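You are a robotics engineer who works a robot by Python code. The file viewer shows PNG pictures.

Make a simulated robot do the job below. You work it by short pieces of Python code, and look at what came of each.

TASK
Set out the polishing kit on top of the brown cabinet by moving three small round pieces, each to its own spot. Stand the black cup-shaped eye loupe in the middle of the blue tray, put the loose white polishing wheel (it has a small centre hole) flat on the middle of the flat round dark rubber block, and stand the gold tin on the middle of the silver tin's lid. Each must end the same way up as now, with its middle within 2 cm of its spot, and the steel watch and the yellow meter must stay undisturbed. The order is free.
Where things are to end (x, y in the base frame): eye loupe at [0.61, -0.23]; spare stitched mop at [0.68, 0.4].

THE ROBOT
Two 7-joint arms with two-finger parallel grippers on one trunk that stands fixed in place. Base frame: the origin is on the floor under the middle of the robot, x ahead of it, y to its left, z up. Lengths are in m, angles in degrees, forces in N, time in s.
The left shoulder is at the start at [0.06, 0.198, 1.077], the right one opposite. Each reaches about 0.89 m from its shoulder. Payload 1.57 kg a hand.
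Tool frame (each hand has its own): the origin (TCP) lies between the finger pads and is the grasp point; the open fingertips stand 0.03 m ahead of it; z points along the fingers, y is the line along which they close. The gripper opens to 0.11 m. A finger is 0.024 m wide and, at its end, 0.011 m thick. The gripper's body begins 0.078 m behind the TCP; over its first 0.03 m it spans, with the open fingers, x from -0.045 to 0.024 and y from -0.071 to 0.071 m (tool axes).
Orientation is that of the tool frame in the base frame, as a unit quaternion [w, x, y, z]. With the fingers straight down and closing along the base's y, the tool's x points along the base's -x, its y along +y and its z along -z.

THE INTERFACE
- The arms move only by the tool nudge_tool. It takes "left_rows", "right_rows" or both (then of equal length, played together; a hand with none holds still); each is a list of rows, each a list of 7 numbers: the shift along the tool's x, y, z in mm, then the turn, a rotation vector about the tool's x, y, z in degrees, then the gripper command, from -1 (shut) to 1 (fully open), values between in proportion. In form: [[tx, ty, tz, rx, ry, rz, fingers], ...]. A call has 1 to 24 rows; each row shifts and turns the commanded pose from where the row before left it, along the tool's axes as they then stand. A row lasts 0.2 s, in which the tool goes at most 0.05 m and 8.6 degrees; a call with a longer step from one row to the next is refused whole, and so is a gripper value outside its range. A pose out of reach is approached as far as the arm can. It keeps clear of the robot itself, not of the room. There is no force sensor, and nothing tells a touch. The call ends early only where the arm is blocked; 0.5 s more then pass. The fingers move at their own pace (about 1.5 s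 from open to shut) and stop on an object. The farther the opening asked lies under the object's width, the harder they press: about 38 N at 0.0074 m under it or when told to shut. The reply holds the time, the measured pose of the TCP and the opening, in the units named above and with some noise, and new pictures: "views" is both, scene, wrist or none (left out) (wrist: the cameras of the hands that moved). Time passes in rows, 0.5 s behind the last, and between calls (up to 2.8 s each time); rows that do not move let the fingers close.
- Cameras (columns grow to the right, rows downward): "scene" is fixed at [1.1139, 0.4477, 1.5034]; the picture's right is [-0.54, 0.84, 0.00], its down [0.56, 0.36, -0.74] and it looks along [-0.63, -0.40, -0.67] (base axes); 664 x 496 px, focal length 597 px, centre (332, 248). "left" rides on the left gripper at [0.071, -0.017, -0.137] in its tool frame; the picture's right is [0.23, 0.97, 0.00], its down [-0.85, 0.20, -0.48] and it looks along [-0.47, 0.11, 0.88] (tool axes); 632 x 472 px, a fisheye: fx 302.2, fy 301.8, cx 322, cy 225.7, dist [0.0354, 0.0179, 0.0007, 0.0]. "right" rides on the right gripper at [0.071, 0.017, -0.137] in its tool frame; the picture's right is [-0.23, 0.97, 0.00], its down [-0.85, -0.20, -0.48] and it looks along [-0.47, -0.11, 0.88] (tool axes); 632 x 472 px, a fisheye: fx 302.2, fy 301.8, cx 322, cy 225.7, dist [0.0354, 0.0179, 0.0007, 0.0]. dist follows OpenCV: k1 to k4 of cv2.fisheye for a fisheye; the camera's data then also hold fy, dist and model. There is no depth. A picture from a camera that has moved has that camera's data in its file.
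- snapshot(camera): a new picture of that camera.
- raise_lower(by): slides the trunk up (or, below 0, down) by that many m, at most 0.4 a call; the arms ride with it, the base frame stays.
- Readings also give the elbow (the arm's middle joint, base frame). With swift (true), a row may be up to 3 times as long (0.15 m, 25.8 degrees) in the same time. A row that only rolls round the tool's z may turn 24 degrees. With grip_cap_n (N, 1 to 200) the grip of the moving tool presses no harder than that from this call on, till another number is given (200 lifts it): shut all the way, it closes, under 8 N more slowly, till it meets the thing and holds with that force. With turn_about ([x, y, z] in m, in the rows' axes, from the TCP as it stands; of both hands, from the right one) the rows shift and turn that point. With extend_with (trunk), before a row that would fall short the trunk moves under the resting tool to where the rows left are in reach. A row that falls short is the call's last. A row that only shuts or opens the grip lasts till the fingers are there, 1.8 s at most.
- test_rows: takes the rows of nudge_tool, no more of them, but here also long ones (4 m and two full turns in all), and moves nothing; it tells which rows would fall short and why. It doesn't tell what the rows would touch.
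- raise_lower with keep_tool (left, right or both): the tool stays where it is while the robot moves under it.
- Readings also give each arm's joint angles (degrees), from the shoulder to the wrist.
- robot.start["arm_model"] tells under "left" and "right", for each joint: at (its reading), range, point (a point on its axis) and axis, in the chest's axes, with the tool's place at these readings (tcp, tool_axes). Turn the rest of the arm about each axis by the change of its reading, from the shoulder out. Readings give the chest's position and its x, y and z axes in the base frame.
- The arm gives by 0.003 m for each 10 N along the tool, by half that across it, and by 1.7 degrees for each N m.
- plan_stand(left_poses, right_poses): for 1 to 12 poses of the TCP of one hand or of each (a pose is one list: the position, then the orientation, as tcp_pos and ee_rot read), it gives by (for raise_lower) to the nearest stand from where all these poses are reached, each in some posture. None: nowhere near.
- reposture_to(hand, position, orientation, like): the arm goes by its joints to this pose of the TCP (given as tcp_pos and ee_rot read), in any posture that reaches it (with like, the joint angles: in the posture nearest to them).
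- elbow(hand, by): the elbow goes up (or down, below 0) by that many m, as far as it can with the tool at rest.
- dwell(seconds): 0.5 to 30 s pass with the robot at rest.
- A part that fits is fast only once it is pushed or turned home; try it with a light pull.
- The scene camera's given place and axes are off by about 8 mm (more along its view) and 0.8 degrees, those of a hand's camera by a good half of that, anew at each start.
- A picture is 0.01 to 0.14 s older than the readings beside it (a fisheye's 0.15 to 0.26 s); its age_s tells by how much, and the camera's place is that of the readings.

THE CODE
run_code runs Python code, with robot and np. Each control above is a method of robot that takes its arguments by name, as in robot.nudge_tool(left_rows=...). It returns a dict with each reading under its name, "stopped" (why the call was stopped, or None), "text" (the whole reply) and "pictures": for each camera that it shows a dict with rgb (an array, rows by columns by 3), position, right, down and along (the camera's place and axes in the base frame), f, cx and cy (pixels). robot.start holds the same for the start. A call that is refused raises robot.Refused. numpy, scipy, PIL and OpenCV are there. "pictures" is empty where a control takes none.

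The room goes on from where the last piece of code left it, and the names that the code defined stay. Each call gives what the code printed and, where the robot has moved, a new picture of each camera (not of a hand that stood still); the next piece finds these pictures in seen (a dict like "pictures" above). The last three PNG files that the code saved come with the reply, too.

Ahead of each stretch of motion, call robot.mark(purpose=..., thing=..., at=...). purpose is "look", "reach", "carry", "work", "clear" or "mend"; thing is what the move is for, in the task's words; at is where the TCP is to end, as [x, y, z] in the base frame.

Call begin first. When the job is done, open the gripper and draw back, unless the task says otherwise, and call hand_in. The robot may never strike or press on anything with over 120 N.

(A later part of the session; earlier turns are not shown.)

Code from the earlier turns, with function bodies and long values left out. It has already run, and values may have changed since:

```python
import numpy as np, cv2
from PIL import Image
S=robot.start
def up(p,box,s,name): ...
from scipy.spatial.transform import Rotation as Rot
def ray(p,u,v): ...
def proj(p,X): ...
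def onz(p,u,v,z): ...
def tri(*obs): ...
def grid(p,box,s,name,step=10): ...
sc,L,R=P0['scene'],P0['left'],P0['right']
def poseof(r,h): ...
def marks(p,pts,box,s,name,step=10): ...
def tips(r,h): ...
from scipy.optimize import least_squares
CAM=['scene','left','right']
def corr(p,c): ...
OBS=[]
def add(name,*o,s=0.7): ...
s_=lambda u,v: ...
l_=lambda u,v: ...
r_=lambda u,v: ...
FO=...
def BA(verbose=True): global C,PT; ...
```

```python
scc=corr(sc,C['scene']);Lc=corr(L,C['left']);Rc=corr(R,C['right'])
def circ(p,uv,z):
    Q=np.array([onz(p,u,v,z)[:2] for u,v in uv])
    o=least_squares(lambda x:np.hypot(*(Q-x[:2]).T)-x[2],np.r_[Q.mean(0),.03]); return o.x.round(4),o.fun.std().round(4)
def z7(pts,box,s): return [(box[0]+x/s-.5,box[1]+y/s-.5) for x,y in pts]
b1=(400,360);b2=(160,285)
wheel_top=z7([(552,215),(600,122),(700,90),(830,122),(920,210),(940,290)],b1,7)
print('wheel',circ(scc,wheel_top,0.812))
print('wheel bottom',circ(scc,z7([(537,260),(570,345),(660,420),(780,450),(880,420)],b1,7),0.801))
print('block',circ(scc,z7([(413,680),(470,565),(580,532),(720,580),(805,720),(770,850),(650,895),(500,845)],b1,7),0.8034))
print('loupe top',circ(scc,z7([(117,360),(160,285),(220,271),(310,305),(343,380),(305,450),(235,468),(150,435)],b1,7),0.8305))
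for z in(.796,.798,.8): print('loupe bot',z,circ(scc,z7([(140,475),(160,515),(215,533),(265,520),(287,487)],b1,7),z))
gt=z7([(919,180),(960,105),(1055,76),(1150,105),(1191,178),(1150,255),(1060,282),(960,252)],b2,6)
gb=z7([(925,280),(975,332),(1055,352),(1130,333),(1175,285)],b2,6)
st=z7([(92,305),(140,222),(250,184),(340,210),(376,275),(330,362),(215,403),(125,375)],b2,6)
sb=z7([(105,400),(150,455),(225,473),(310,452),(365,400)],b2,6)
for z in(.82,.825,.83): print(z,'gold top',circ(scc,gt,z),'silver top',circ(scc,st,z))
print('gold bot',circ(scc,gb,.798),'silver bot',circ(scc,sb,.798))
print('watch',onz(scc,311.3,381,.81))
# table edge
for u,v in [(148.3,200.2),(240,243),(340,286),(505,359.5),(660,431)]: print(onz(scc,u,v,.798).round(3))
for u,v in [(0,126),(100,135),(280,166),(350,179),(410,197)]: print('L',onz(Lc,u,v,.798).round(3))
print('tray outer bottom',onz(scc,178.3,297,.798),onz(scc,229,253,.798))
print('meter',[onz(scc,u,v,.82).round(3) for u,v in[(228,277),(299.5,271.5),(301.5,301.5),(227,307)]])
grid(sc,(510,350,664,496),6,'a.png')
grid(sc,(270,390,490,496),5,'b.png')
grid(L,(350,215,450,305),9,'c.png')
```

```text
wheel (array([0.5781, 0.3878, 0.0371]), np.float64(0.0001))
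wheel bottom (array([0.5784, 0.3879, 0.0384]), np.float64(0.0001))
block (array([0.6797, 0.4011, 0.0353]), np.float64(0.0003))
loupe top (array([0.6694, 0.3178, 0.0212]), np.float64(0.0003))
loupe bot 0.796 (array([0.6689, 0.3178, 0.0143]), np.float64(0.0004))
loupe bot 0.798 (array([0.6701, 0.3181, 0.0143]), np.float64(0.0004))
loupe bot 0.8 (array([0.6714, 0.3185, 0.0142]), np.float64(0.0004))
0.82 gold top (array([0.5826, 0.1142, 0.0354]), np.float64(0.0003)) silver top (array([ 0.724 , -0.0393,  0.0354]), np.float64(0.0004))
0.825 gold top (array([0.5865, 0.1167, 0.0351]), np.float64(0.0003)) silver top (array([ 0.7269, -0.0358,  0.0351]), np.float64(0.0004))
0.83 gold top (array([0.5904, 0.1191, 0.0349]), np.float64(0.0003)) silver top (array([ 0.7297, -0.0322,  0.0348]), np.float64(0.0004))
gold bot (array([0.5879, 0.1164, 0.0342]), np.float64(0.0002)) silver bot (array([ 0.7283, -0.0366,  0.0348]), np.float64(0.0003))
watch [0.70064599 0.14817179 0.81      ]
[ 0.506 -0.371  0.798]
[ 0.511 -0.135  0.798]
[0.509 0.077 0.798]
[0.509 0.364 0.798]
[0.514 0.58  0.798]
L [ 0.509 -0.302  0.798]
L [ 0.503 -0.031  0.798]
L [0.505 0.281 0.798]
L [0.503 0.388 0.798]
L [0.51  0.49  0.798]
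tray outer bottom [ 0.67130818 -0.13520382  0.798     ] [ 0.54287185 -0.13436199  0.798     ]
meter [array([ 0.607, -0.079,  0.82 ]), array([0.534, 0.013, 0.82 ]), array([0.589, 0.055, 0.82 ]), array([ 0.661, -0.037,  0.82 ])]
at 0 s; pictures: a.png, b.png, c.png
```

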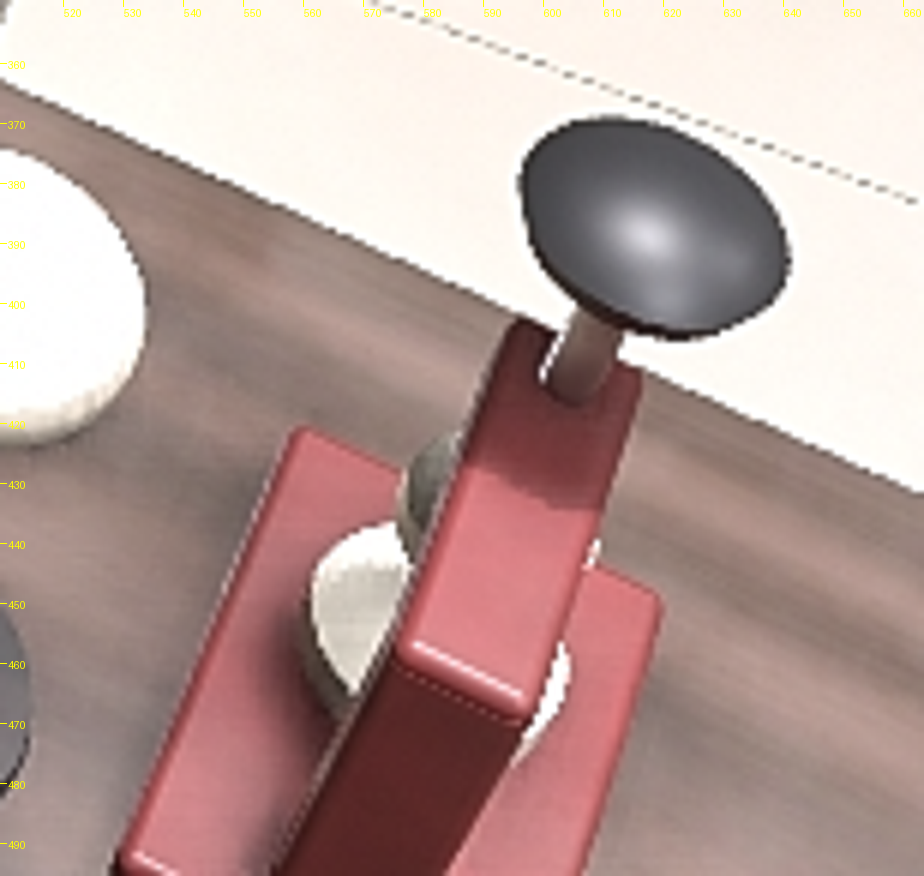

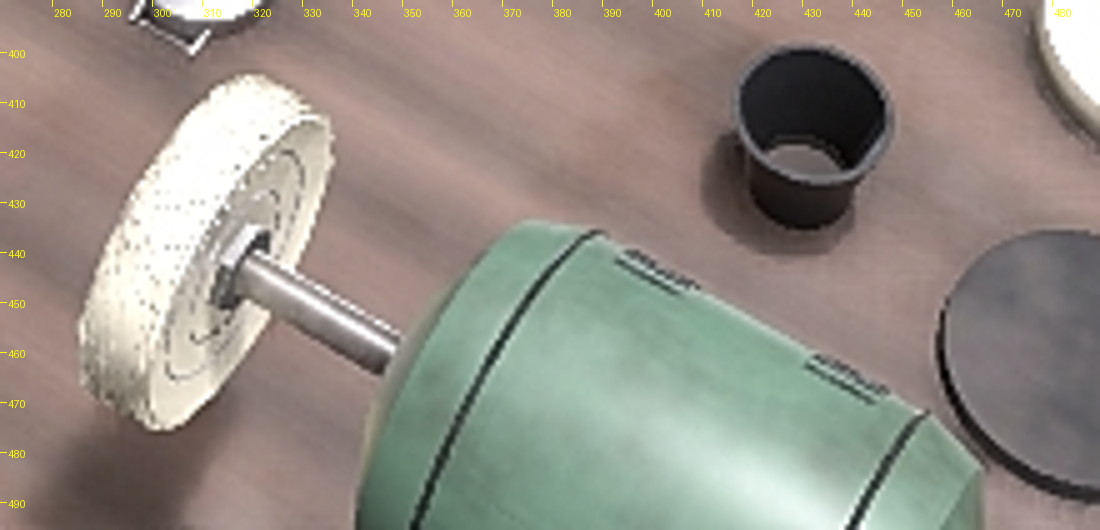

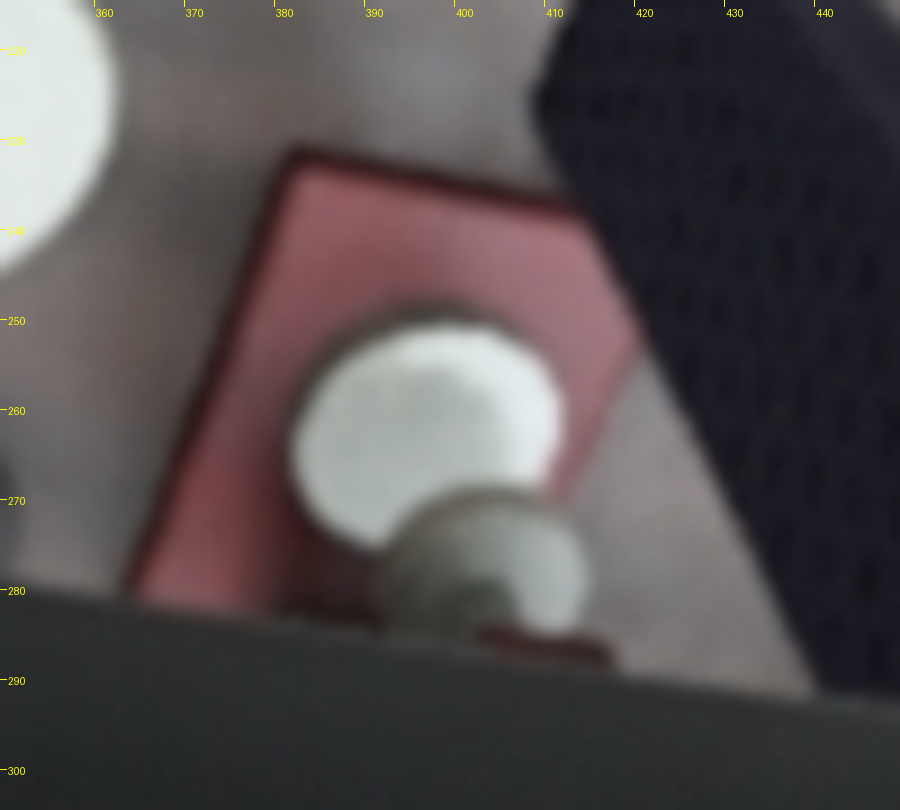

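```python
an=tri((Lc,397,262.5),(scc,582.5,457));print('anvil',an)
def onvert(p,u,v,xy):
    o,d=ray(p,u,v); t=np.dot(np.array(xy)-o[:2],d[:2])/np.dot(d[:2],d[:2]); return (o+t*d).round(3)
print('knob',onvert(scc,618.5,387,an[0][:2]),'rod base',onvert(scc,605,413,an[0][:2]))
zk=onvert(scc,618.5,387,an[0][:2])[2]; zr=onvert(scc,605,413,an[0][:2])[2]
print('knob edge',onz(scc,596,382,zk),onz(scc,641,393,zk))
print('arm',[onz(scc,u,v,zr).round(3) for u,v in[(594,402),(616,411),(576,457),(597,468)]])
print('base',[onz(scc,u,v,.808).round(3) for u,v in[(559,421),(619.5,449),(529,492)]])
for z in (.87,.89,.91): print('mop',z,onz(scc,317,445,z).round(3), 'motor edge',onz(scc,420,452,z+.03).round(3))
print('motor R', [onz(Rc,u,v,.84).round(3) for u,v in [(600,263),(585,251),(563,255)]])
def Rtool(yaw,tilt):
    # fingers down, pointing outward by tilt toward heading yaw
    return (Rot.from_euler('z',yaw,degrees=True)*Rot.from_euler('y',180-tilt,degrees=True)).as_matrix()
def quat(M):
    q=Rot.from_matrix(M).as_quat(); return [q[3],q[0],q[1],q[2]]
print(Rtool(0,20).round(2))
def pose(p,yaw,tilt): return list(map(float,p))+list(map(float,quat(Rtool(yaw,tilt))))
for name,p,yaw in [('wheel',(.578,.388,.83),10),('block',(.68,.401,.836),10),('loupe',(.67,.318,.835),10),('tray',(.608,-.232,.835),-35),('gold',(.588,.117,.835),-10),('silver',(.728,-.036,.865),-20)]:
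    for tilt in (0,10,20,30):
        r=robot.plan_stand(left_poses=[pose(p,yaw,tilt)])
        print(name,tilt,r['text'][:150].replace('\n',' '))
```

```text
anvil (array([0.6215, 0.5013, 0.8193]), [0.0003, 0.0003])
knob [0.621 0.5   0.964] rod base [0.621 0.501 0.915]
knob edge [0.62731677 0.47828801 0.964     ] [0.61623451 0.52269519 0.964     ]
arm [array([0.613, 0.486, 0.915]), array([0.612, 0.511, 0.915]), array([0.694, 0.488, 0.915]), array([0.694, 0.51 , 0.915])]
base [array([0.578, 0.462, 0.808]), array([0.577, 0.539, 0.808]), array([0.694, 0.46 , 0.808])]
mop 0.87 [0.808 0.23  0.87 ] motor edge [0.769 0.341 0.9  ]
mop 0.89 [0.817 0.237 0.89 ] motor edge [0.78  0.345 0.92 ]
mop 0.91 [0.827 0.244 0.91 ] motor edge [0.791 0.348 0.94 ]
motor R [array([0.774, 0.419, 0.84 ]), array([0.731, 0.365, 0.84 ]), array([0.726, 0.311, 0.84 ])]
[[-0.94  0.    0.34]
 [ 0.    1.    0.  ]
 [-0.34  0.   -0.94]]
wheel 0 by: 0.0
wheel 10 by: 0.0
wheel 20 by: 0.0
wheel 30 by: 0.0
block 0 by: None
block 10 by: 0.0
block 20 by: 0.0
block 30 by: 0.0
loupe 0 by: None
loupe 10 by: 0.0
loupe 20 by: 0.0
loupe 30 by: 0.0
tray 0 by: None
tray 10 by: None
tray 20 by: None
tray 30 by: None
gold 0 by: 0.0
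gold 10 by: 0.0
gold 20 by: 0.0
gold 30 by: 0.0
silver 0 by: None
silver 10 by: None
silver 20 by: None
silver 30 by: 0.0
at 0 s; pictures: scene
```

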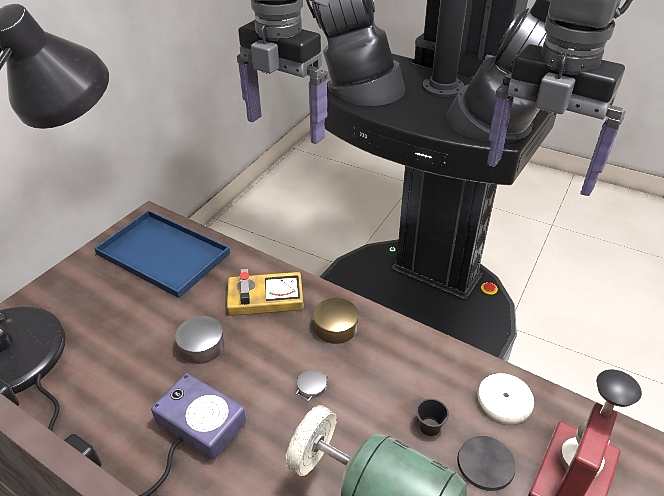

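```python
AM=S['arm_model']; CH=np.array(S['chest position']); CA=np.array(S['chest axes']).T
def fk(h,q,allp=False):
    m=AM[h]; T=np.eye(4); pts=[]
    for i in range(7):
        a=np.array(m['axis'][i]);a/=np.linalg.norm(a);p=np.array(m['point'][i])
        pts.append(CH+CA@(T[:3,:3]@p+T[:3,3]))
        Rr=Rot.from_rotvec(a*np.radians(q[i]-m['at'][i])).as_matrix(); G=np.eye(4);G[:3,:3]=Rr;G[:3,3]=p-Rr@p; T=T@G
    t=CH+CA@(T[:3,:3]@np.array(m['tcp'])+T[:3,3]); M=CA@T[:3,:3]@np.array(m['tool_axes']).T
    return (t,M,pts) if allp else (t,M)
def ik(h,p,M,q0=None):
    m=AM[h]; lo,hi=np.array(m['range']).T; q0=np.array(m['at'] if q0 is None else q0)
    def f(q):
        t,N=fk(h,q); return np.r_[(t-p)*1000,np.degrees(Rot.from_matrix(M.T@N).as_rotvec())*3,(q-q0)*.003]
    o=least_squares(f,np.clip(q0,lo+.1,hi-.1),bounds=(lo,hi)); return o.x.round(0),np.linalg.norm(o.fun[:6]).round(1)
print(fk('left',AM['left']['at'])[0])
for h,name,p,yaws in [('left','tray',(.608,-.232,.835),(-35,-45)),('left','trayup',(.608,-.232,.90),(-40,)),('right','gold',(.588,.117,.83),(30,)),('right','silver',(.728,-.036,.86),(14,)),('left','block',(.68,.401,.836),(20,35,45)),('left','loupe',(.67,.318,.835),(0,))]:
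  for yaw in yaws:
    for tilt in (10,20,25,30,40):
        q,e=ik(h,np.array(p),Rtool(yaw,tilt))
        r=robot.plan_stand(**{h+'_poses':[pose(p,yaw,tilt)]})
        print(h,name,yaw,tilt,q,e,fk(h,q,True)[2][3].round(2),r['text'][:60].replace('\n',' '))
```

```text
[0.42519118 0.32672708 1.09635248]
left tray -35 10 [-35.  96.  13.  13. -31.  73.   7.] 4.9 [0.3  0.01 1.08] by: None
left tray -35 20 [-34.  78.   5.  49. -29.  47.  16.] 0.0 [0.31 0.04 1.16] by: None
left tray -35 25 [-35.  74.   3.  59. -31.  37.  20.] 0.0 [0.31 0.05 1.19] by: None
left tray -35 30 [-37.  71.  -1.  67. -32.  28.  24.] 0.0 [0.3  0.05 1.2 ] by: None
left tray -35 40 [-47.  69. -17.  78. -17.   7.  20.] 0.0 [0.27 0.03 1.22] by: None
left tray -45 10 [-34.  96.  16.  13. -32.  73.  -4.] 5.1 [0.3  0.01 1.08] by: None
left tray -45 20 [-32.  78.   8.  49. -28.  48.   3.] 0.0 [0.32 0.05 1.16] by: None
left tray -45 25 [-31.  74.   7.  59. -30.  38.   6.] 0.0 [0.32 0.06 1.18] by: None
left tray -45 30 [-31.  70.   5.  66. -31.  28.   9.] 0.0 [0.32 0.07 1.2 ] by: None
left tray -45 40 [-36.  67.  -4.  78. -25.   8.   8.] 0.0 [0.3  0.07 1.22] by: None
left trayup -40 10 [-36.  91.  19.  13. -35.  79.   2.] 6.6 [0.3  0.01 1.11] by: None
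left trayup -40 20 [-34.  73.   8.  48. -27.  54.   8.] 0.0 [0.31 0.05 1.19] by: None
left trayup -40 25 [-34.  68.   7.  58. -30.  44.  12.] 0.0 [0.3  0.07 1.21] by: None
left trayup -40 30 [-34.  64.   5.  67. -32.  34.  16.] 0.0 [0.3  0.08 1.23] by: None
left trayup -40 40 [-40.  60.  -6.  79. -29.  15.  19.] 0.0 [0.28 0.07 1.25] by: None
right gold 30 10 [-28.  65.   2.  68. -26.  49.  15.] 0.0 [ 0.32 -0.1   1.22] by: 0.0
right gold 30 20 [-29.  59.  -0.  82. -32.  32.  22.] 0.0 [ 0.31 -0.11  1.24] by: 0.0
right gold 30 25 [-31.  57.  -4.  88. -35.  23.  27.] 0.0 [ 0.3  -0.11  1.25] by: 0.0
right gold 30 30 [-36.  56. -10.  93. -35.  14.  30.] 0.0 [ 0.29 -0.1   1.27] by: 0.0
right gold 30 40 [  -8.   58.   24.  101. -115.   28.   88.] 0.0 [ 0.33 -0.19  1.22] by: 0.0
right silver 14 10 [-14.  84.  -1.  18. -19.  74.   2.] 0.0 [ 0.36 -0.13  1.1 ] by: None
right silver 14 20 [-14.  65.  -1.  54. -24.  47.  11.] 0.0 [ 0.34 -0.17  1.19] by: 0.0
right silver 14 25 [-14.  61.  -2.  63. -27.  37.  14.] 0.0 [ 0.34 -0.17  1.21] by: 0.0
right silver 14 30 [-15.  58.  -4.  71. -30.  28.  19.] 0.0 [ 0.33 -0.18  1.23] by: 0.0
right silver 14 40 [-22.  56. -15.  82. -33.   9.  27.] 0.0 [ 0.32 -0.16  1.24] by: 0.0
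left block 20 10 [ 16.  57.  -3.  51. -20.  56.  11.] 0.0 [0.33 0.32 1.18] by: 0.0
left block 20 20 [ 13.  49.  -7.  69. -23.  37.  16.] 0.0 [0.31 0.32 1.22] by: 0.0
left block 20 25 [ 11.  47. -10.  76. -25.  28.  19.] 0.0 [0.3  0.31 1.23] by: 0.0
left block 20 30 [  7.  45. -16.  82. -24.  19.  21.] 0.0 [0.3  0.3  1.25] by: 0.0
left block 20 40 [  27.   43.   11.   92. -100.   20.   83.] 0.0 [0.27 0.36 1.23] by: 0.0
left block 35 10 [ 13.  58.  -6.  50. -20.  57.  26.] 0.0 [0.33 0.31 1.18] by: 0.0
left block 35 20 [  8.  51. -13.  68. -24.  39.  34.] 0.0 [0.32 0.3  1.22] by: 0.0
left block 35 25 [  3.  49. -18.  74. -26.  31.  39.] 0.0 [0.31 0.28 1.23] by: 0.0
left block 35 30 [ -3.  50. -28.  80. -25.  22.  42.] 0.0 [0.32 0.26 1.24] by: 0.0
left block 35 40 [ 10.  45.  -5.  89. -91.  25.  97.] 0.0 [0.3  0.31 1.24] by: 0.0
left block 45 10 [ 12.  60.  -8.  49. -20.  59.  37.] 0.0 [0.34 0.3  1.17] by: None
left block 45 20 [  5.  53. -16.  65. -25.  42.  46.] 0.0 [0.32 0.28 1.21] by: 0.0
left block 45 25 [  0.  52. -22.  72. -27.  35.  51.] 0.0 [0.32 0.27 1.23] by: 0.0
left block 45 30 [ -6.  53. -30.  77. -27.  27.  56.] 0.0 [0.32 0.24 1.23] by: 0.0
left block 45 40 [-23.  62. -54.  85.  -6.  12.  50.] 0.0 [0.33 0.16 1.22] by: 0.0
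left loupe 0 10 [ 11.  52.   0.  65. -23.  51.  -0.] 0.0 [0.32 0.3  1.21] by: 0.0
left loupe 0 20 [ 12.  46.  -1.  79. -25.  33.   2.] 0.0 [0.3  0.31 1.24] by: 0.0
left loupe 0 25 [ 11.  43.  -3.  85. -26.  24.   4.] 0.0 [0.29 0.31 1.25] by: 0.0
left loupe 0 30 [ 10.  42.  -5.  90. -26.  16.   4.] 0.0 [0.29 0.31 1.25] by: 0.0
left loupe 0 40 [  37.   43.   27.   99. -105.   17.   67.] 0.0 [0.26 0.39 1.22] by: 0.0
at 0 s; pictures: scene
```

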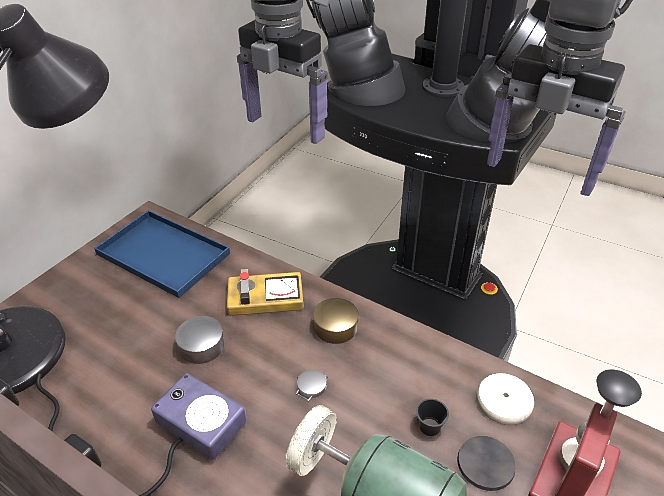

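```python
from scipy.interpolate import CubicSpline, PchipInterpolator
ST=S
def G(gap): return float(np.clip(gap/0.055-1,-1,1))
def yt(M):
    y=M[:,1]; yaw=np.degrees(np.arctan2(-y[0],y[1])); hd=np.array([np.cos(np.radians(yaw)),np.sin(np.radians(yaw)),0])
    return yaw,np.degrees(np.arctan2(M[:,2]@hd,-M[2,2]))
def plan(h,wps,g0,g1=None,n=None,v=0.16,start=None,gspan=(0,.7),ease=(1,1)):
    # wps: list of (pos,yaw,tilt); a smooth path from the present pose through them
    p0,M0=poseof(ST,h) if start is None else start
    y0,t0=yt(M0); W=np.array([np.r_[p0,y0,t0]]+[np.r_[p,y,t] for p,y,t in wps])
    d=np.maximum(np.linalg.norm(np.diff(W[:,:3],axis=0),axis=1),np.linalg.norm(np.diff(W[:,3:],axis=0),axis=1)*.004)
    s=np.r_[0,np.cumsum(d)]; f=PchipInterpolator(s,W)
    if n is None: n=int(max(4,np.ceil(s[-1]/v/.2*1.35)))
    tt=np.linspace(0,1,401); ra=.3
    vel=np.minimum(1,np.minimum(tt/ra+(1-ease[0])*9,(1-tt)/ra+(1-ease[1])*9)); vel=np.sin(vel*np.pi/2)+.03
    u=np.r_[0,np.cumsum((vel[1:]+vel[:-1])/2)];u/=u[-1]
    E0=Rot.from_matrix(Rtool(y0,t0).T@M0).as_rotvec()
    rows=[];ps=[];p,M=p0,M0; g1=g0 if g1 is None else g1
    for k in range(1,n+1):
        uu=np.interp(k/n,tt,u); w=f(uu*s[-1]); N=Rtool(w[3],w[4])@Rot.from_rotvec(E0*(1-uu)).as_matrix()
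        a=np.clip((k/n-gspan[0])/(gspan[1]-gspan[0]),0,1)
        rows.append([*map(float,M.T@(w[:3]-p)*1000),*map(float,np.degrees(Rot.from_matrix(M.T@N).as_rotvec())),float(g1 if a>0 else g0)])
        p,M=w[:3],N; ps.append((p,M))
    A=np.array(rows); print(h,'rows',n,'max step',np.linalg.norm(A[:,:3],axis=1).max().round(1),np.linalg.norm(A[:,3:6],axis=1).max().round(1))
    return rows,ps
def tcp_for(c,yaw,tilt,back=0.02): return np.array(c)-Rtool(yaw,tilt)[:,2]*back
def show(r):
    global ST
    ST=r
    print('t',r['t'],'stopped',r['stopped'])
    for h in('left','right'):
        p,M=poseof(r,h); print(h,p,np.round(yt(M),1),'roll',np.degrees(np.arcsin(M[2,1])).round(1),'gap',r[h+'_finger_gap'],r[h+'_joint angles'],r[h+'_elbow'])
    print('chest',r['chest position'])
print('wall',[onz(Rc,u,v,0).round(2) for u,v in[(88,50),(120,130),(150,190)]],[onz(scc,u,v,0).round(2) for u,v in[(215,220),(300,145)]])
print('lamp base',onz(scc,15,345,.81).round(2))
gold=np.array([.5878,.1168,.816]); silver=np.array([.728,-.036,.816+.029])
pg=tcp_for(gold,40,25); ps_=tcp_for(silver,10,25)
for nm,h,p,y,t in [('gold','right',pg,40,25),('silver','right',ps_,10,25),('silver up','right',ps_+[0,0,.05],10,25),('park','right',np.array([.38,-.40,1.0]),-25,10),('tray','left',np.array([.6,-.225,.89]),-38,25)]:
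    q,e=ik(h,p,Rtool(y,t)); tt,M,pts=fk(h,q,True)
    print(nm,q,e,'px wrist',proj(scc,pts[5]).round(),'elbow',pts[3].round(2),proj(scc,pts[3]).round(),'body',proj(scc,[p+M@[0,s*.071,-.12] for s in(-1,1)]).round().tolist())
rows,ps=plan('right',[(pg+[-.018,-.015,.075],40,25)],1,G(.096))
print(robot.test_rows(right_rows=rows)['text'])
```

```text
wall [array([-0.04, -0.98,  0.  ]), array([ 0.36, -0.96,  0.  ]), array([ 0.67, -0.93,  0.  ])] [array([-0.22, -0.97,  0.  ]), array([-0.87, -1.  ,  0.  ])]
lamp base [ 0.88 -0.26  0.81]
gold [-24.  55.   3.  90. -36.  23.  14.] 0.0 px wrist [[323. 148.]] elbow [ 0.31 -0.14  1.25] [[288. -58.]] body [[281.0, 235.0], [377.0, 227.0]]
silver [-16.  60.  -4.  66. -28.  36.  21.] 0.0 px wrist [[213. 147.]] elbow [ 0.33 -0.17  1.22] [[266. -32.]] body [[162.0, 222.0], [249.0, 246.0]]
silver up [-17.  56.  -3.  65. -27.  42.  19.] 0.0 px wrist [[208. 115.]] elbow [ 0.32 -0.17  1.24] [[267. -47.]] body [[154.0, 194.0], [245.0, 218.0]]
park [ -7. -11. -27. 122. -31.  54.  19.] 0.0 px wrist [[159. -64.]] elbow [ 0.03 -0.32  1.36] [[ 292. -171.]] body [[149.0, 0.0], [177.0, 25.0]]
tray [-34.  66.   6.  63. -31.  41.  16.] 0.0 px wrist [[199.  78.]] elbow [0.3  0.07 1.22] [[414. -13.]] body [[172.0, 130.0], [185.0, 175.0]]
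right rows 11 max step 27.6 5.4
every row is in reach
at 0 s; pictures: scene
```

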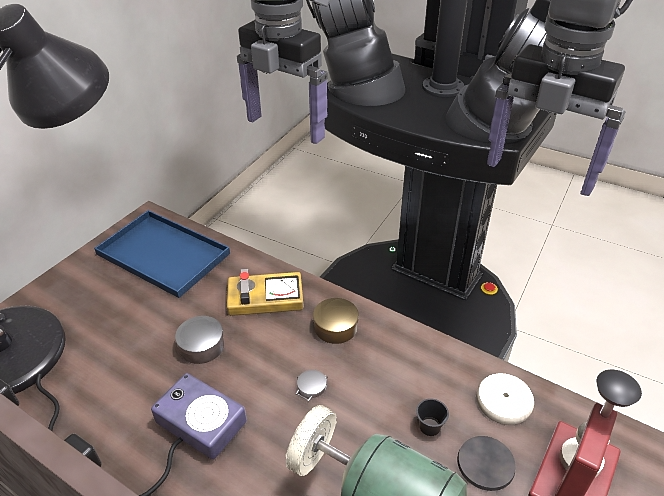

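```python
robot.mark(purpose="reach",thing="gold tin",at=[float(x) for x in pg])
r1=robot.nudge_tool(right_rows=rows,views="both"); show(r1); print(ps[-1][0])
R1=robot.snapshot(camera='right')['pictures']['right']; s1=r1['pictures']['scene']
def ring(c,r,z,n=24): return [(c[0]+r*np.cos(a),c[1]+r*np.sin(a),z) for a in np.linspace(0,2*np.pi,n,endpoint=False)]
marks(corr(R1,C['right']),ring(gold,.035,.827)+ring(gold,.0345,.798)+[PT[k] for k in('hole','red','pivot','green','loupe','block','press')],(100,100,632,400),2,'a.png',20)
```

```text
t 3.2 stopped None
left [0.4278 0.3276 1.0947] [ 0.  -0.1] roll -0.1 gap 0.1101 [6.5, -0.9, 1.7, 100.2, -20.3, 79.7, -1.3] [0.0903, 0.3063, 1.3664]
right [0.5636 0.0962 0.9102] [39.8 25. ] roll -0.2 gap 0.0961 [-25.5, 42.8, 4.3, 96.3, -31.4, 29.1, 10.9] [0.2715, -0.1685, 1.3025]
chest [0.0007, 0.0012, 1.0771]
[0.56332511 0.09636692 0.90912616]
at 3 s; pictures: scene, right, a.png
```

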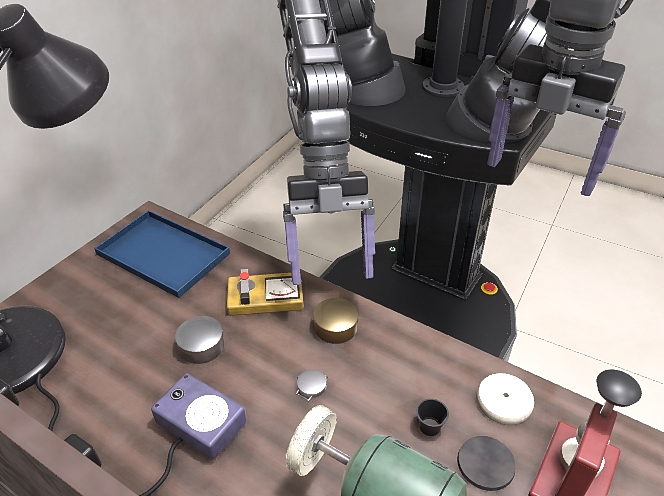

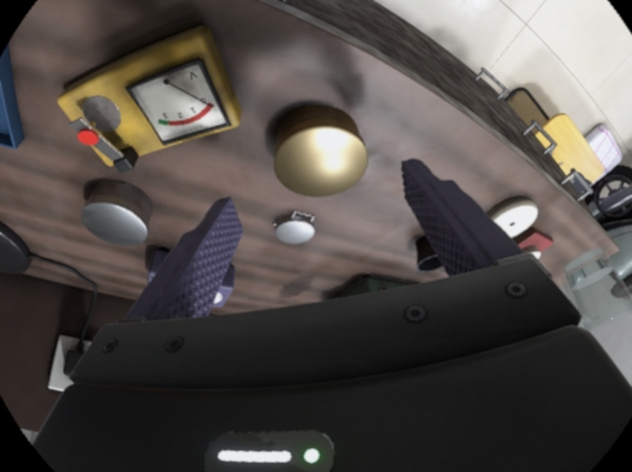

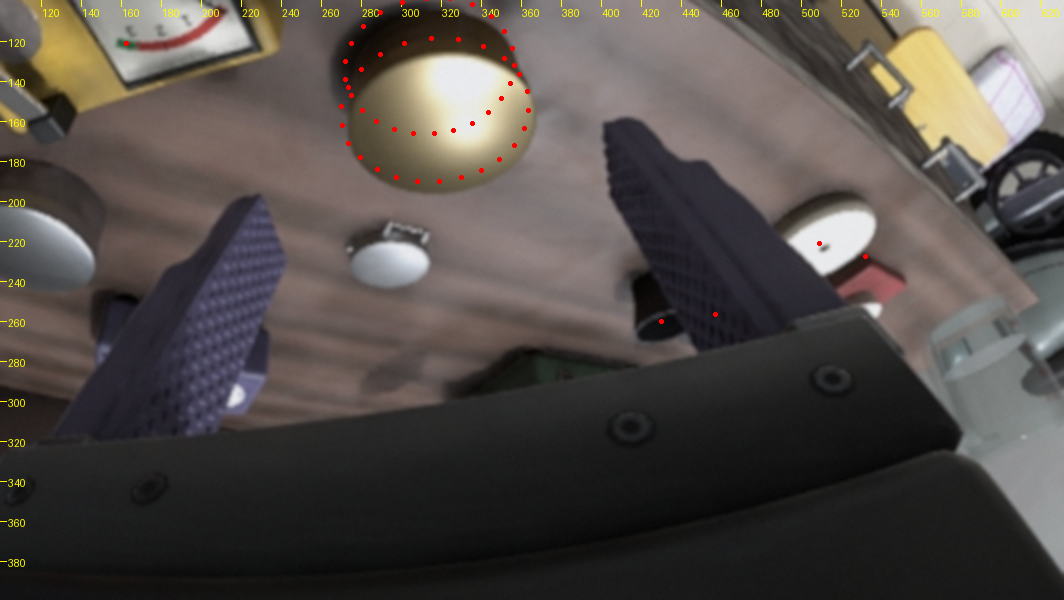

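```python
grid(R1,(50,20,260,260),5,'a.png')
grid(R1,(255,90,425,255),6,'b.png')
marks(corr(s1,C['scene']),tips(r1,'right'),(270,240,390,350),8,'c.png')
```

```text
at 3 s; pictures: a.png, b.png, c.png
```

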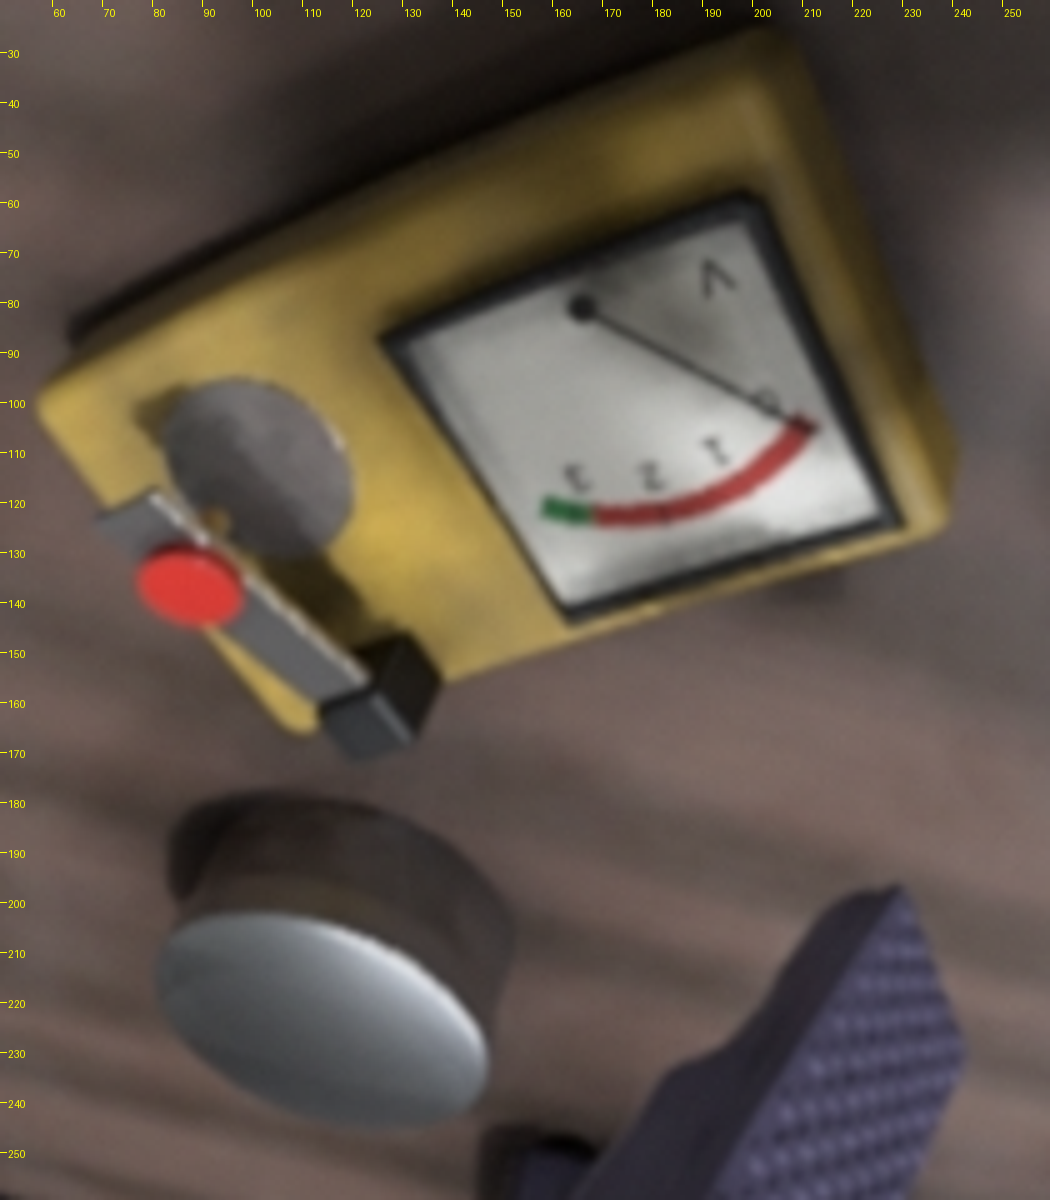

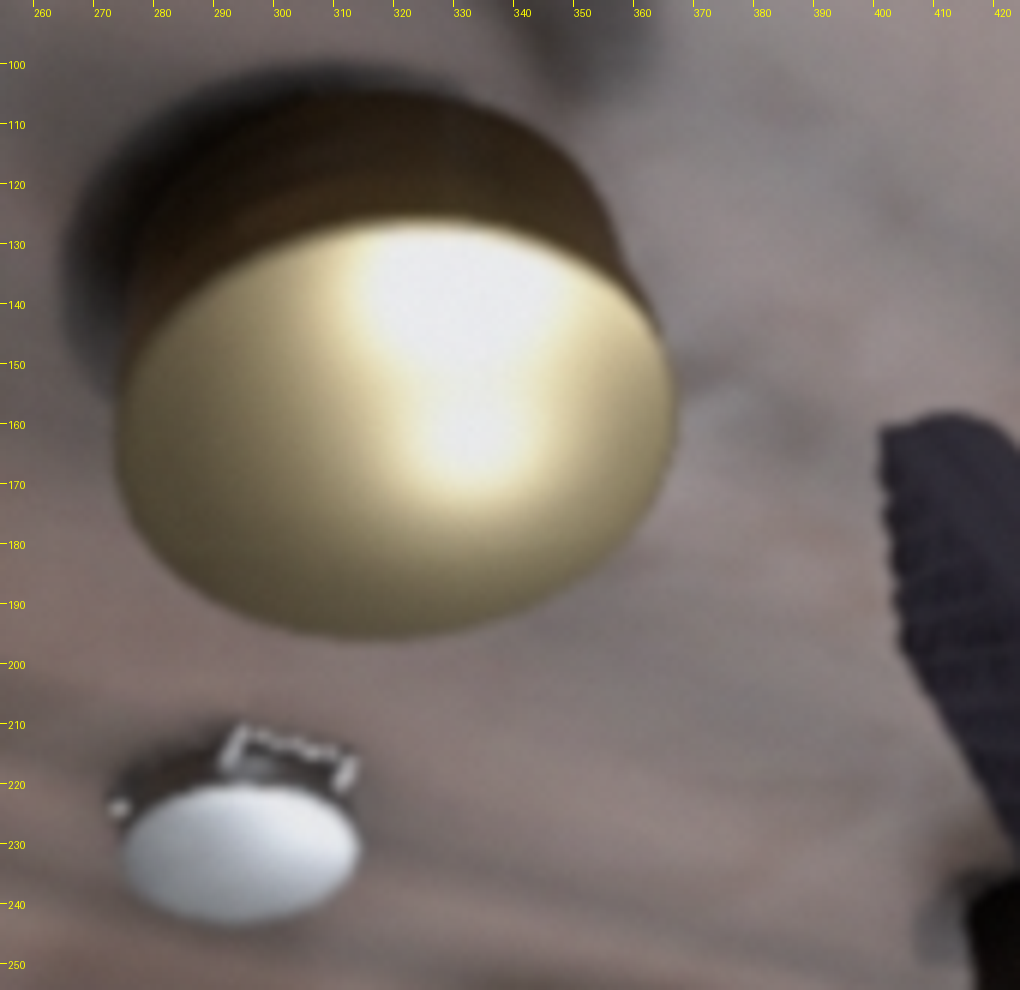

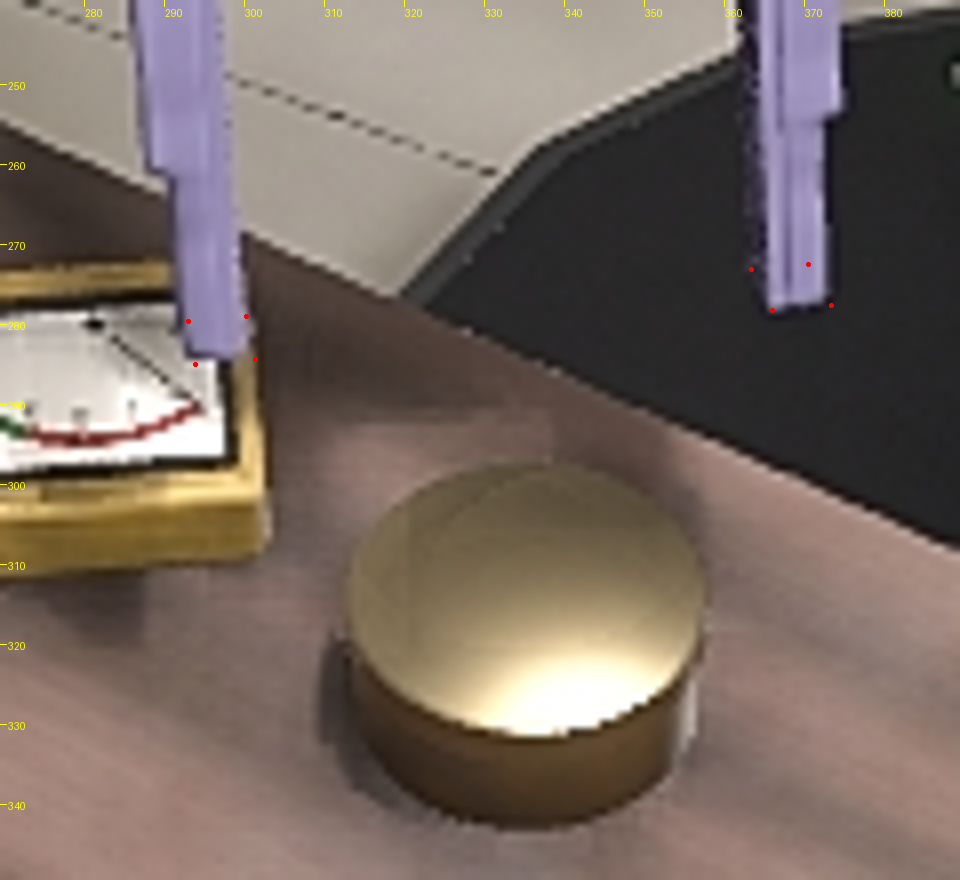

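```python
a=lambda u,v:('right',R1,u,v)
add('red',a(87.5,136.6));add('pivot',a(166,81));add('green',a(161.5,121.5),s=1);add('hole',a(511.5,223.5),s=1)
FO+= [('scene',s1,r1,'right',-1,-1,299.7,284.1),('scene',s1,r1,'right',1,-1,365.8,278.2),
 ('right',R1,r1,'right',-1,1,229.5,196.5),('right',R1,r1,'right',-1,-1,243,230),('right',R1,r1,'right',1,1,401,160.7),('right',R1,r1,'right',1,-1,404.5,197.5)]
BA()
def circ3(sets,x0,fixz=None):
    def f(x):
        z=x[3] if fixz is None else fixz
        return np.r_[[np.hypot(*(onz(p,u,v,z)[:2]-x[:2]))-x[2] for p,uv in sets for u,v in uv],(x[3]-x0[3])*1e-4]
    o=least_squares(f,x0,x_scale=.01); return o.x.round(4),o.fun.std().round(4)
scc=corr(sc,C['scene']);R1c=corr(R1,C['right'])
gtR=z7([(115,440),(145,340),(260,255),(420,217),(570,252),(660,335),(678,420),(620,550),(500,620),(370,643),(230,610),(140,525)],(255,90),6)
gbR=z7([(260,128),(330,97),(400,90),(480,104),(560,150),(600,200)],(255,90),6)
stR=z7([(157,975),(190,927),(270,910),(380,940),(460,1000),(490,1060),(460,1110),(380,1130),(270,1105),(185,1040)],(50,20),5)
sbR=z7([(290,790),(380,803),(460,848),(505,900)],(50,20),5)
print('gold top',circ3([(scc,gt),(R1c,gtR)],[.588,.117,.035,.827]),circ(R1c,gtR,.827))
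print('gold bot',circ3([(scc,gb),(R1c,gbR)],[.588,.117,.035,.798]))
print('silver top',circ3([(scc,st),(R1c,stR)],[.728,-.036,.035,.827]))
print('silver bot',circ3([(scc,sb),(R1c,sbR)],[.728,-.036,.035,.798]))
```

```text
cost 19.93035867038388 125 finger [0.001  0.0114 0.0295]
scene [ 1.5 -3.5  2.9] [0.59 0.02 0.33]
left [-4.1  3.8  4.6] [-0.11  0.23  0.67]
right [ 2.5  0.3 12.4] [-0.28  0.28 -0.46]
block [0.6799 0.4011 0.8055] [0.0017 0.0014 0.0023]
corner [ 0.5076 -0.3653  0.7999] [0.0024 0.0043 0.0046]
green [0.6006 0.0034 0.8233] [0.0009 0.0008 0.0014]
hole [0.579  0.3871 0.8164] [0.0009 0.0009 0.0014]
loupe [0.669  0.3178 0.8323] [0.0013 0.0011 0.0017]
pivot [0.5685 0.0016 0.8244] [0.0008 0.0007 0.0014]
press [0.5761 0.4618 0.8075] [0.0016 0.0016 0.0023]
red [ 0.609  -0.0403  0.8473] [0.0009 0.0008 0.0013]
tray1 [ 0.6713 -0.1316  0.8159] [0.0015 0.0016 0.0022]
tray2 [ 0.5435 -0.1297  0.8137] [0.0013 0.0015 0.0024]
tray3 [ 0.5431 -0.3268  0.8162] [0.0018 0.0028 0.0031]
[ 0.4  0.4  0.8  0.7 -0.2  0.2 -0.4  0.2  0.  -0.  -0.7 -0.6  0.   0.1
 -0.1 -0.7  0.6 -0.6 -0.5  0.3  0.1 -0.1 -0.2  0.2 -0.5  0.2  0.4  0.5
  0.6  0.3  0.9  0.7  0.1  0.4 -0.8  0.4 -0.   0.7]
gold top (array([0.5897, 0.1203, 0.0347, 0.8318]), np.float64(0.0005)) (array([0.593 , 0.1231, 0.0357]), np.float64(0.0003))
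gold bot (array([0.5901, 0.1192, 0.0342, 0.8042]), np.float64(0.0006))
silver top (array([ 0.729 , -0.0307,  0.0347,  0.8316]), np.float64(0.0006))
silver bot (array([ 0.7286, -0.0332,  0.0347,  0.8022]), np.float64(0.0004))
at 3 s; pictures: none, as the robot has not moved
```

```python
gold=np.array([.590,.1198,.821]); pg=tcp_for(gold,40,25)
robot.mark(purpose="reach",thing="gold tin",at=[float(x) for x in pg])
rows,ps=plan('right',[(pg,40,25)],G(.096),n=6)
rows+= [[0,0,0,0,0,0,G(.096)],[0,0,0,0,0,0,-1]]
r2=robot.nudge_tool(right_rows=rows,grip_cap_n=18,views="both"); show(r2); print(pg)
grid(r2['pictures']['scene'],(270,260,390,360),8,'a.png')
```

```text
right rows 6 max step 16.1 0.1
t 7.4 stopped None
left [0.4274 0.3277 1.0946] [ 0.  -0.1] roll -0.1 gap 0.1101 [6.5, -1.0, 1.7, 100.3, -20.3, 79.7, -1.3] [0.0902, 0.3059, 1.3687]
right [0.5827 0.1142 0.8386] [39.9 25.1] roll -0.0 gap 0.0684 [-25.6, 54.2, 1.6, 90.2, -32.9, 23.1, 12.0] [0.3051, -0.1362, 1.2586]
chest [0.0007, 0.0013, 1.0771]
[0.58352511 0.11436692 0.83912616]
at 7 s; pictures: scene, right, a.png
```

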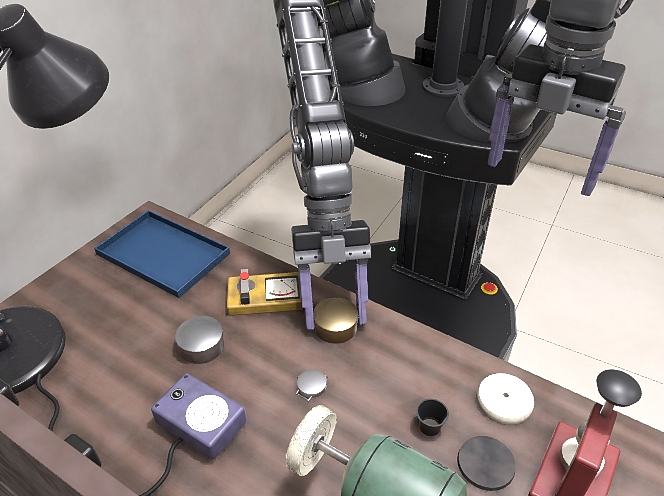

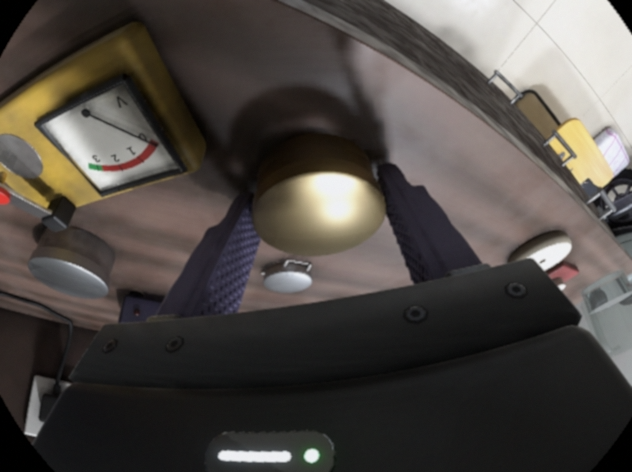

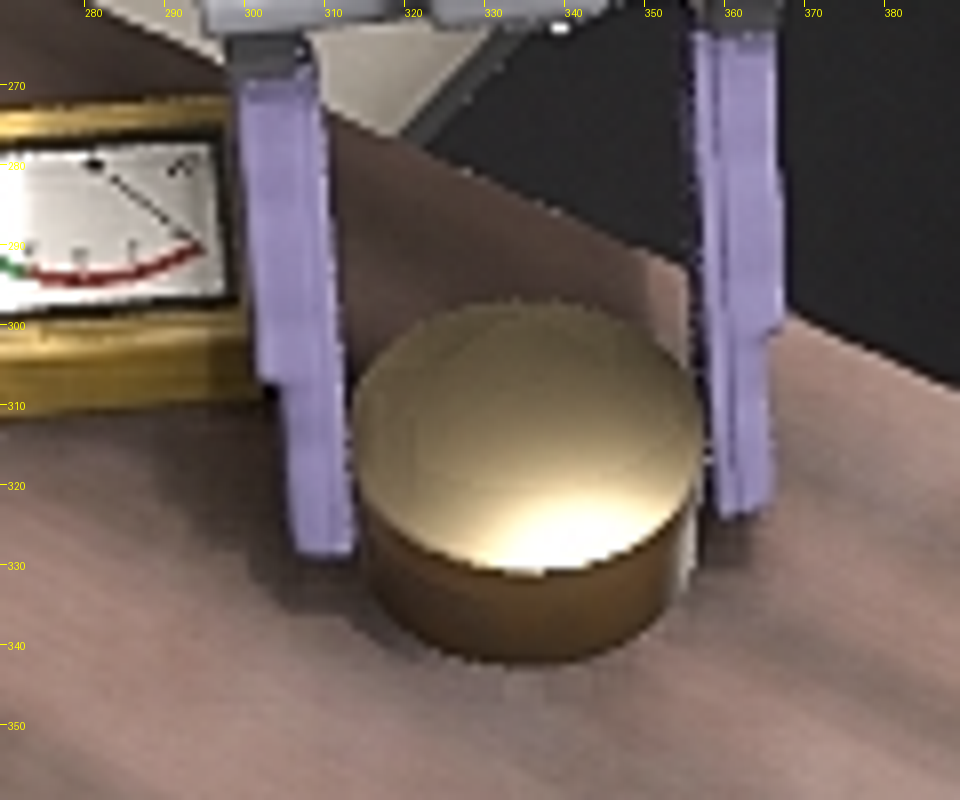

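```python
pgr,Mg=poseof(r2,'right')
off=Mg.T@(gold-pgr)   # tin centre in the tool frame
silver=np.array([.729,-.032,.821+.029])
pl=silver-Rtool(12,25)@off
robot.mark(purpose="carry",thing="gold tin",at=[float(x) for x in pl])
rows,ps=plan('right',[(pgr+[.004,-.003,.045],39,25),((pgr+pl)/2+[.005,.005,.06],26,25),(pl+[-.006,.006,.035],13,25),(pl+[0,0,.014],12,25)],-1,v=.14)
tr=robot.test_rows(right_rows=rows);print(tr['text'])
assert 'every row' in tr['text']
r3=robot.nudge_tool(right_rows=rows,views="both"); show(r3); print(pl)
s3=r3['pictures']['scene'];R3=robot.snapshot(camera='right')['pictures']['right']
grid(s3,(145,265,265,375),8,'a.png')
grid(R3,(230,90,410,270),5,'b.png')
```

```text
right rows 13 max step 31.2 4.2
every row is in reach
t 10.5 stopped None
left [0.4273 0.3274 1.0947] [ 0.  -0.1] roll -0.1 gap 0.1101 [6.5, -1.1, 1.7, 100.4, -20.3, 79.7, -1.3] [0.0902, 0.3059, 1.3687]
right [ 0.7203 -0.0329  0.8813] [12.5 25.2] roll 0.0 gap 0.0684 [-16.5, 57.4, -3.9, 67.4, -26.3, 37.1, 16.8] [0.3279, -0.1718, 1.232]
chest [0.0016, 0.0011, 1.078]
[ 0.71995261 -0.03352834  0.86761303]
at 10 s; pictures: scene, right, a.png, b.png
```

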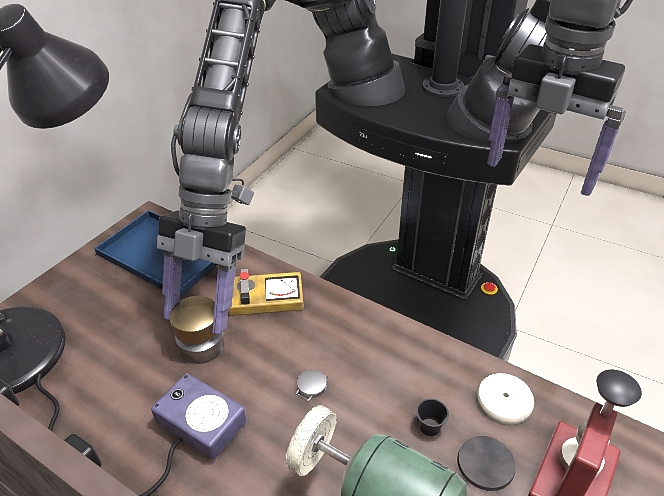

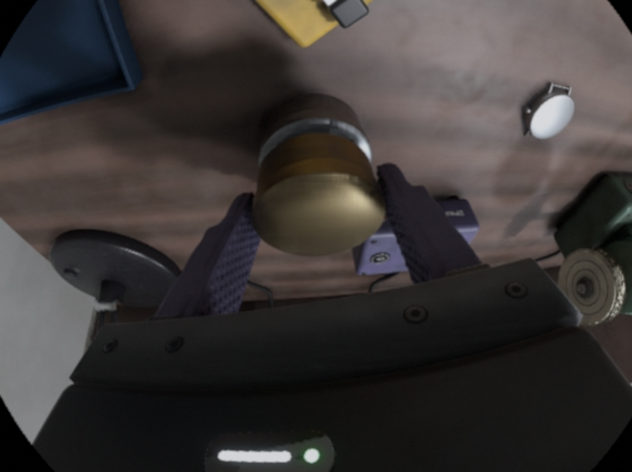

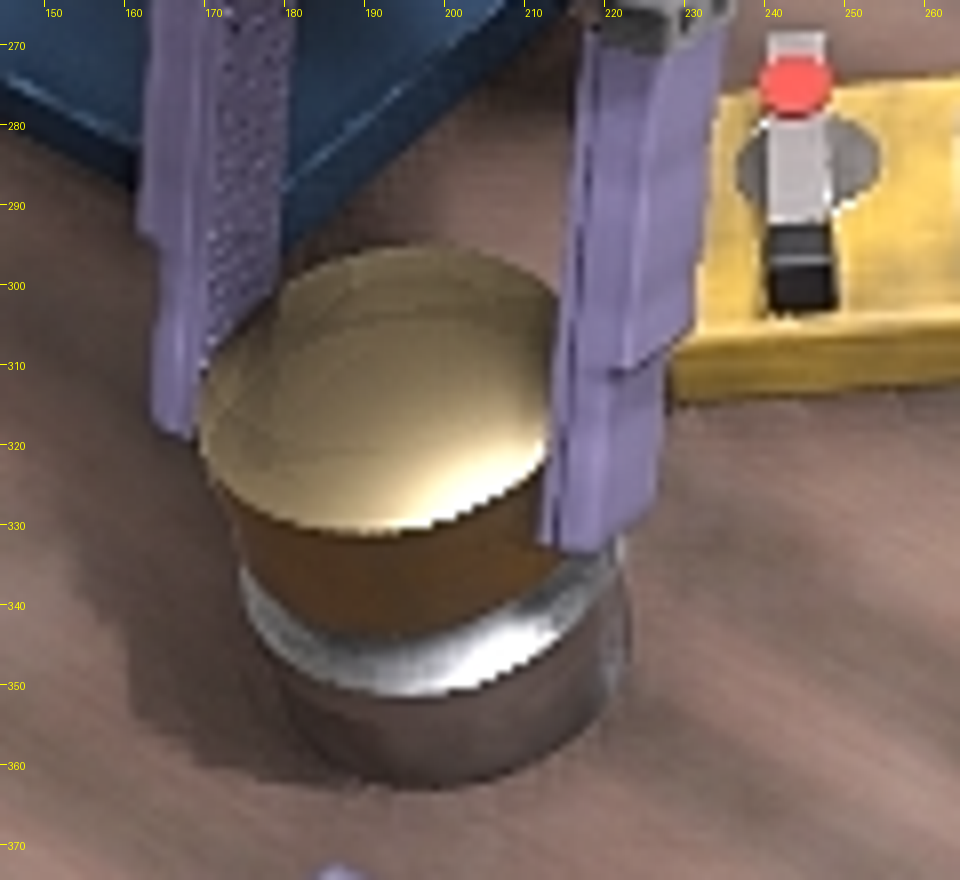

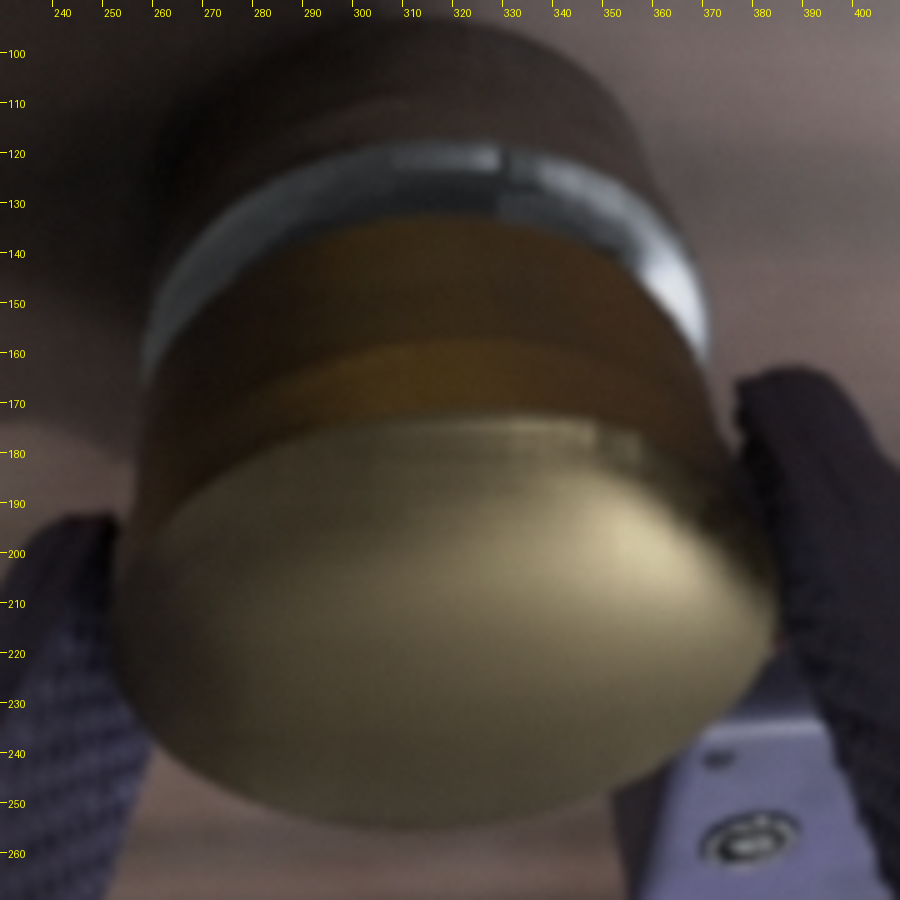

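```python
R3c=corr(R3,C['right'])
stR3=z7([(143,355),(185,265),(290,180),(440,140),(570,165),(665,230),(708,320)],(230,90),5)
sbR3=z7([(260,80),(340,35),(430,18),(530,38),(600,90)],(230,90),5)
gbR3=z7([(215,310),(300,245),(430,212),(560,228),(640,280),(690,345)],(230,90),5)
gtR3=z7([(112,600),(170,520),(290,445),(480,412),(640,437),(745,510),(779,600),(720,715),(600,797),(420,830),(260,805),(150,725)],(230,90),5)
gt3=z7([(198,415),(225,340),(300,275),(420,245),(520,272),(540,455),(470,510),(370,533),(260,505)],(145,265),8)
gb3=z7([(245,560),(290,615),(370,637),(460,620),(540,575)],(145,265),8)
print('silver top',circ3([(scc,st),(R3c,stR3)],[.728,-.036,.035,.827]))
print('silver bot',circ3([(scc,sb),(R3c,sbR3)],[.728,-.036,.035,.8]))
print('gold top',circ3([(scc,gt3),(R3c,gtR3)],[.728,-.036,.035,.87]))
print('gold bot',circ3([(scc,gb3),(R3c,gbR3)],[.728,-.036,.035,.845]))
```

```text
silver top (array([ 0.7298, -0.0306,  0.0344,  0.8324]), np.float64(0.0005))
silver bot (array([ 0.7305, -0.0312,  0.0343,  0.8051]), np.float64(0.0005))
gold top (array([ 0.7289, -0.0324,  0.034 ,  0.8744]), np.float64(0.0005))
gold bot (array([ 0.7288, -0.0324,  0.0319,  0.8438]), np.float64(0.0006))
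at 10 s; pictures: none, as the robot has not moved
```

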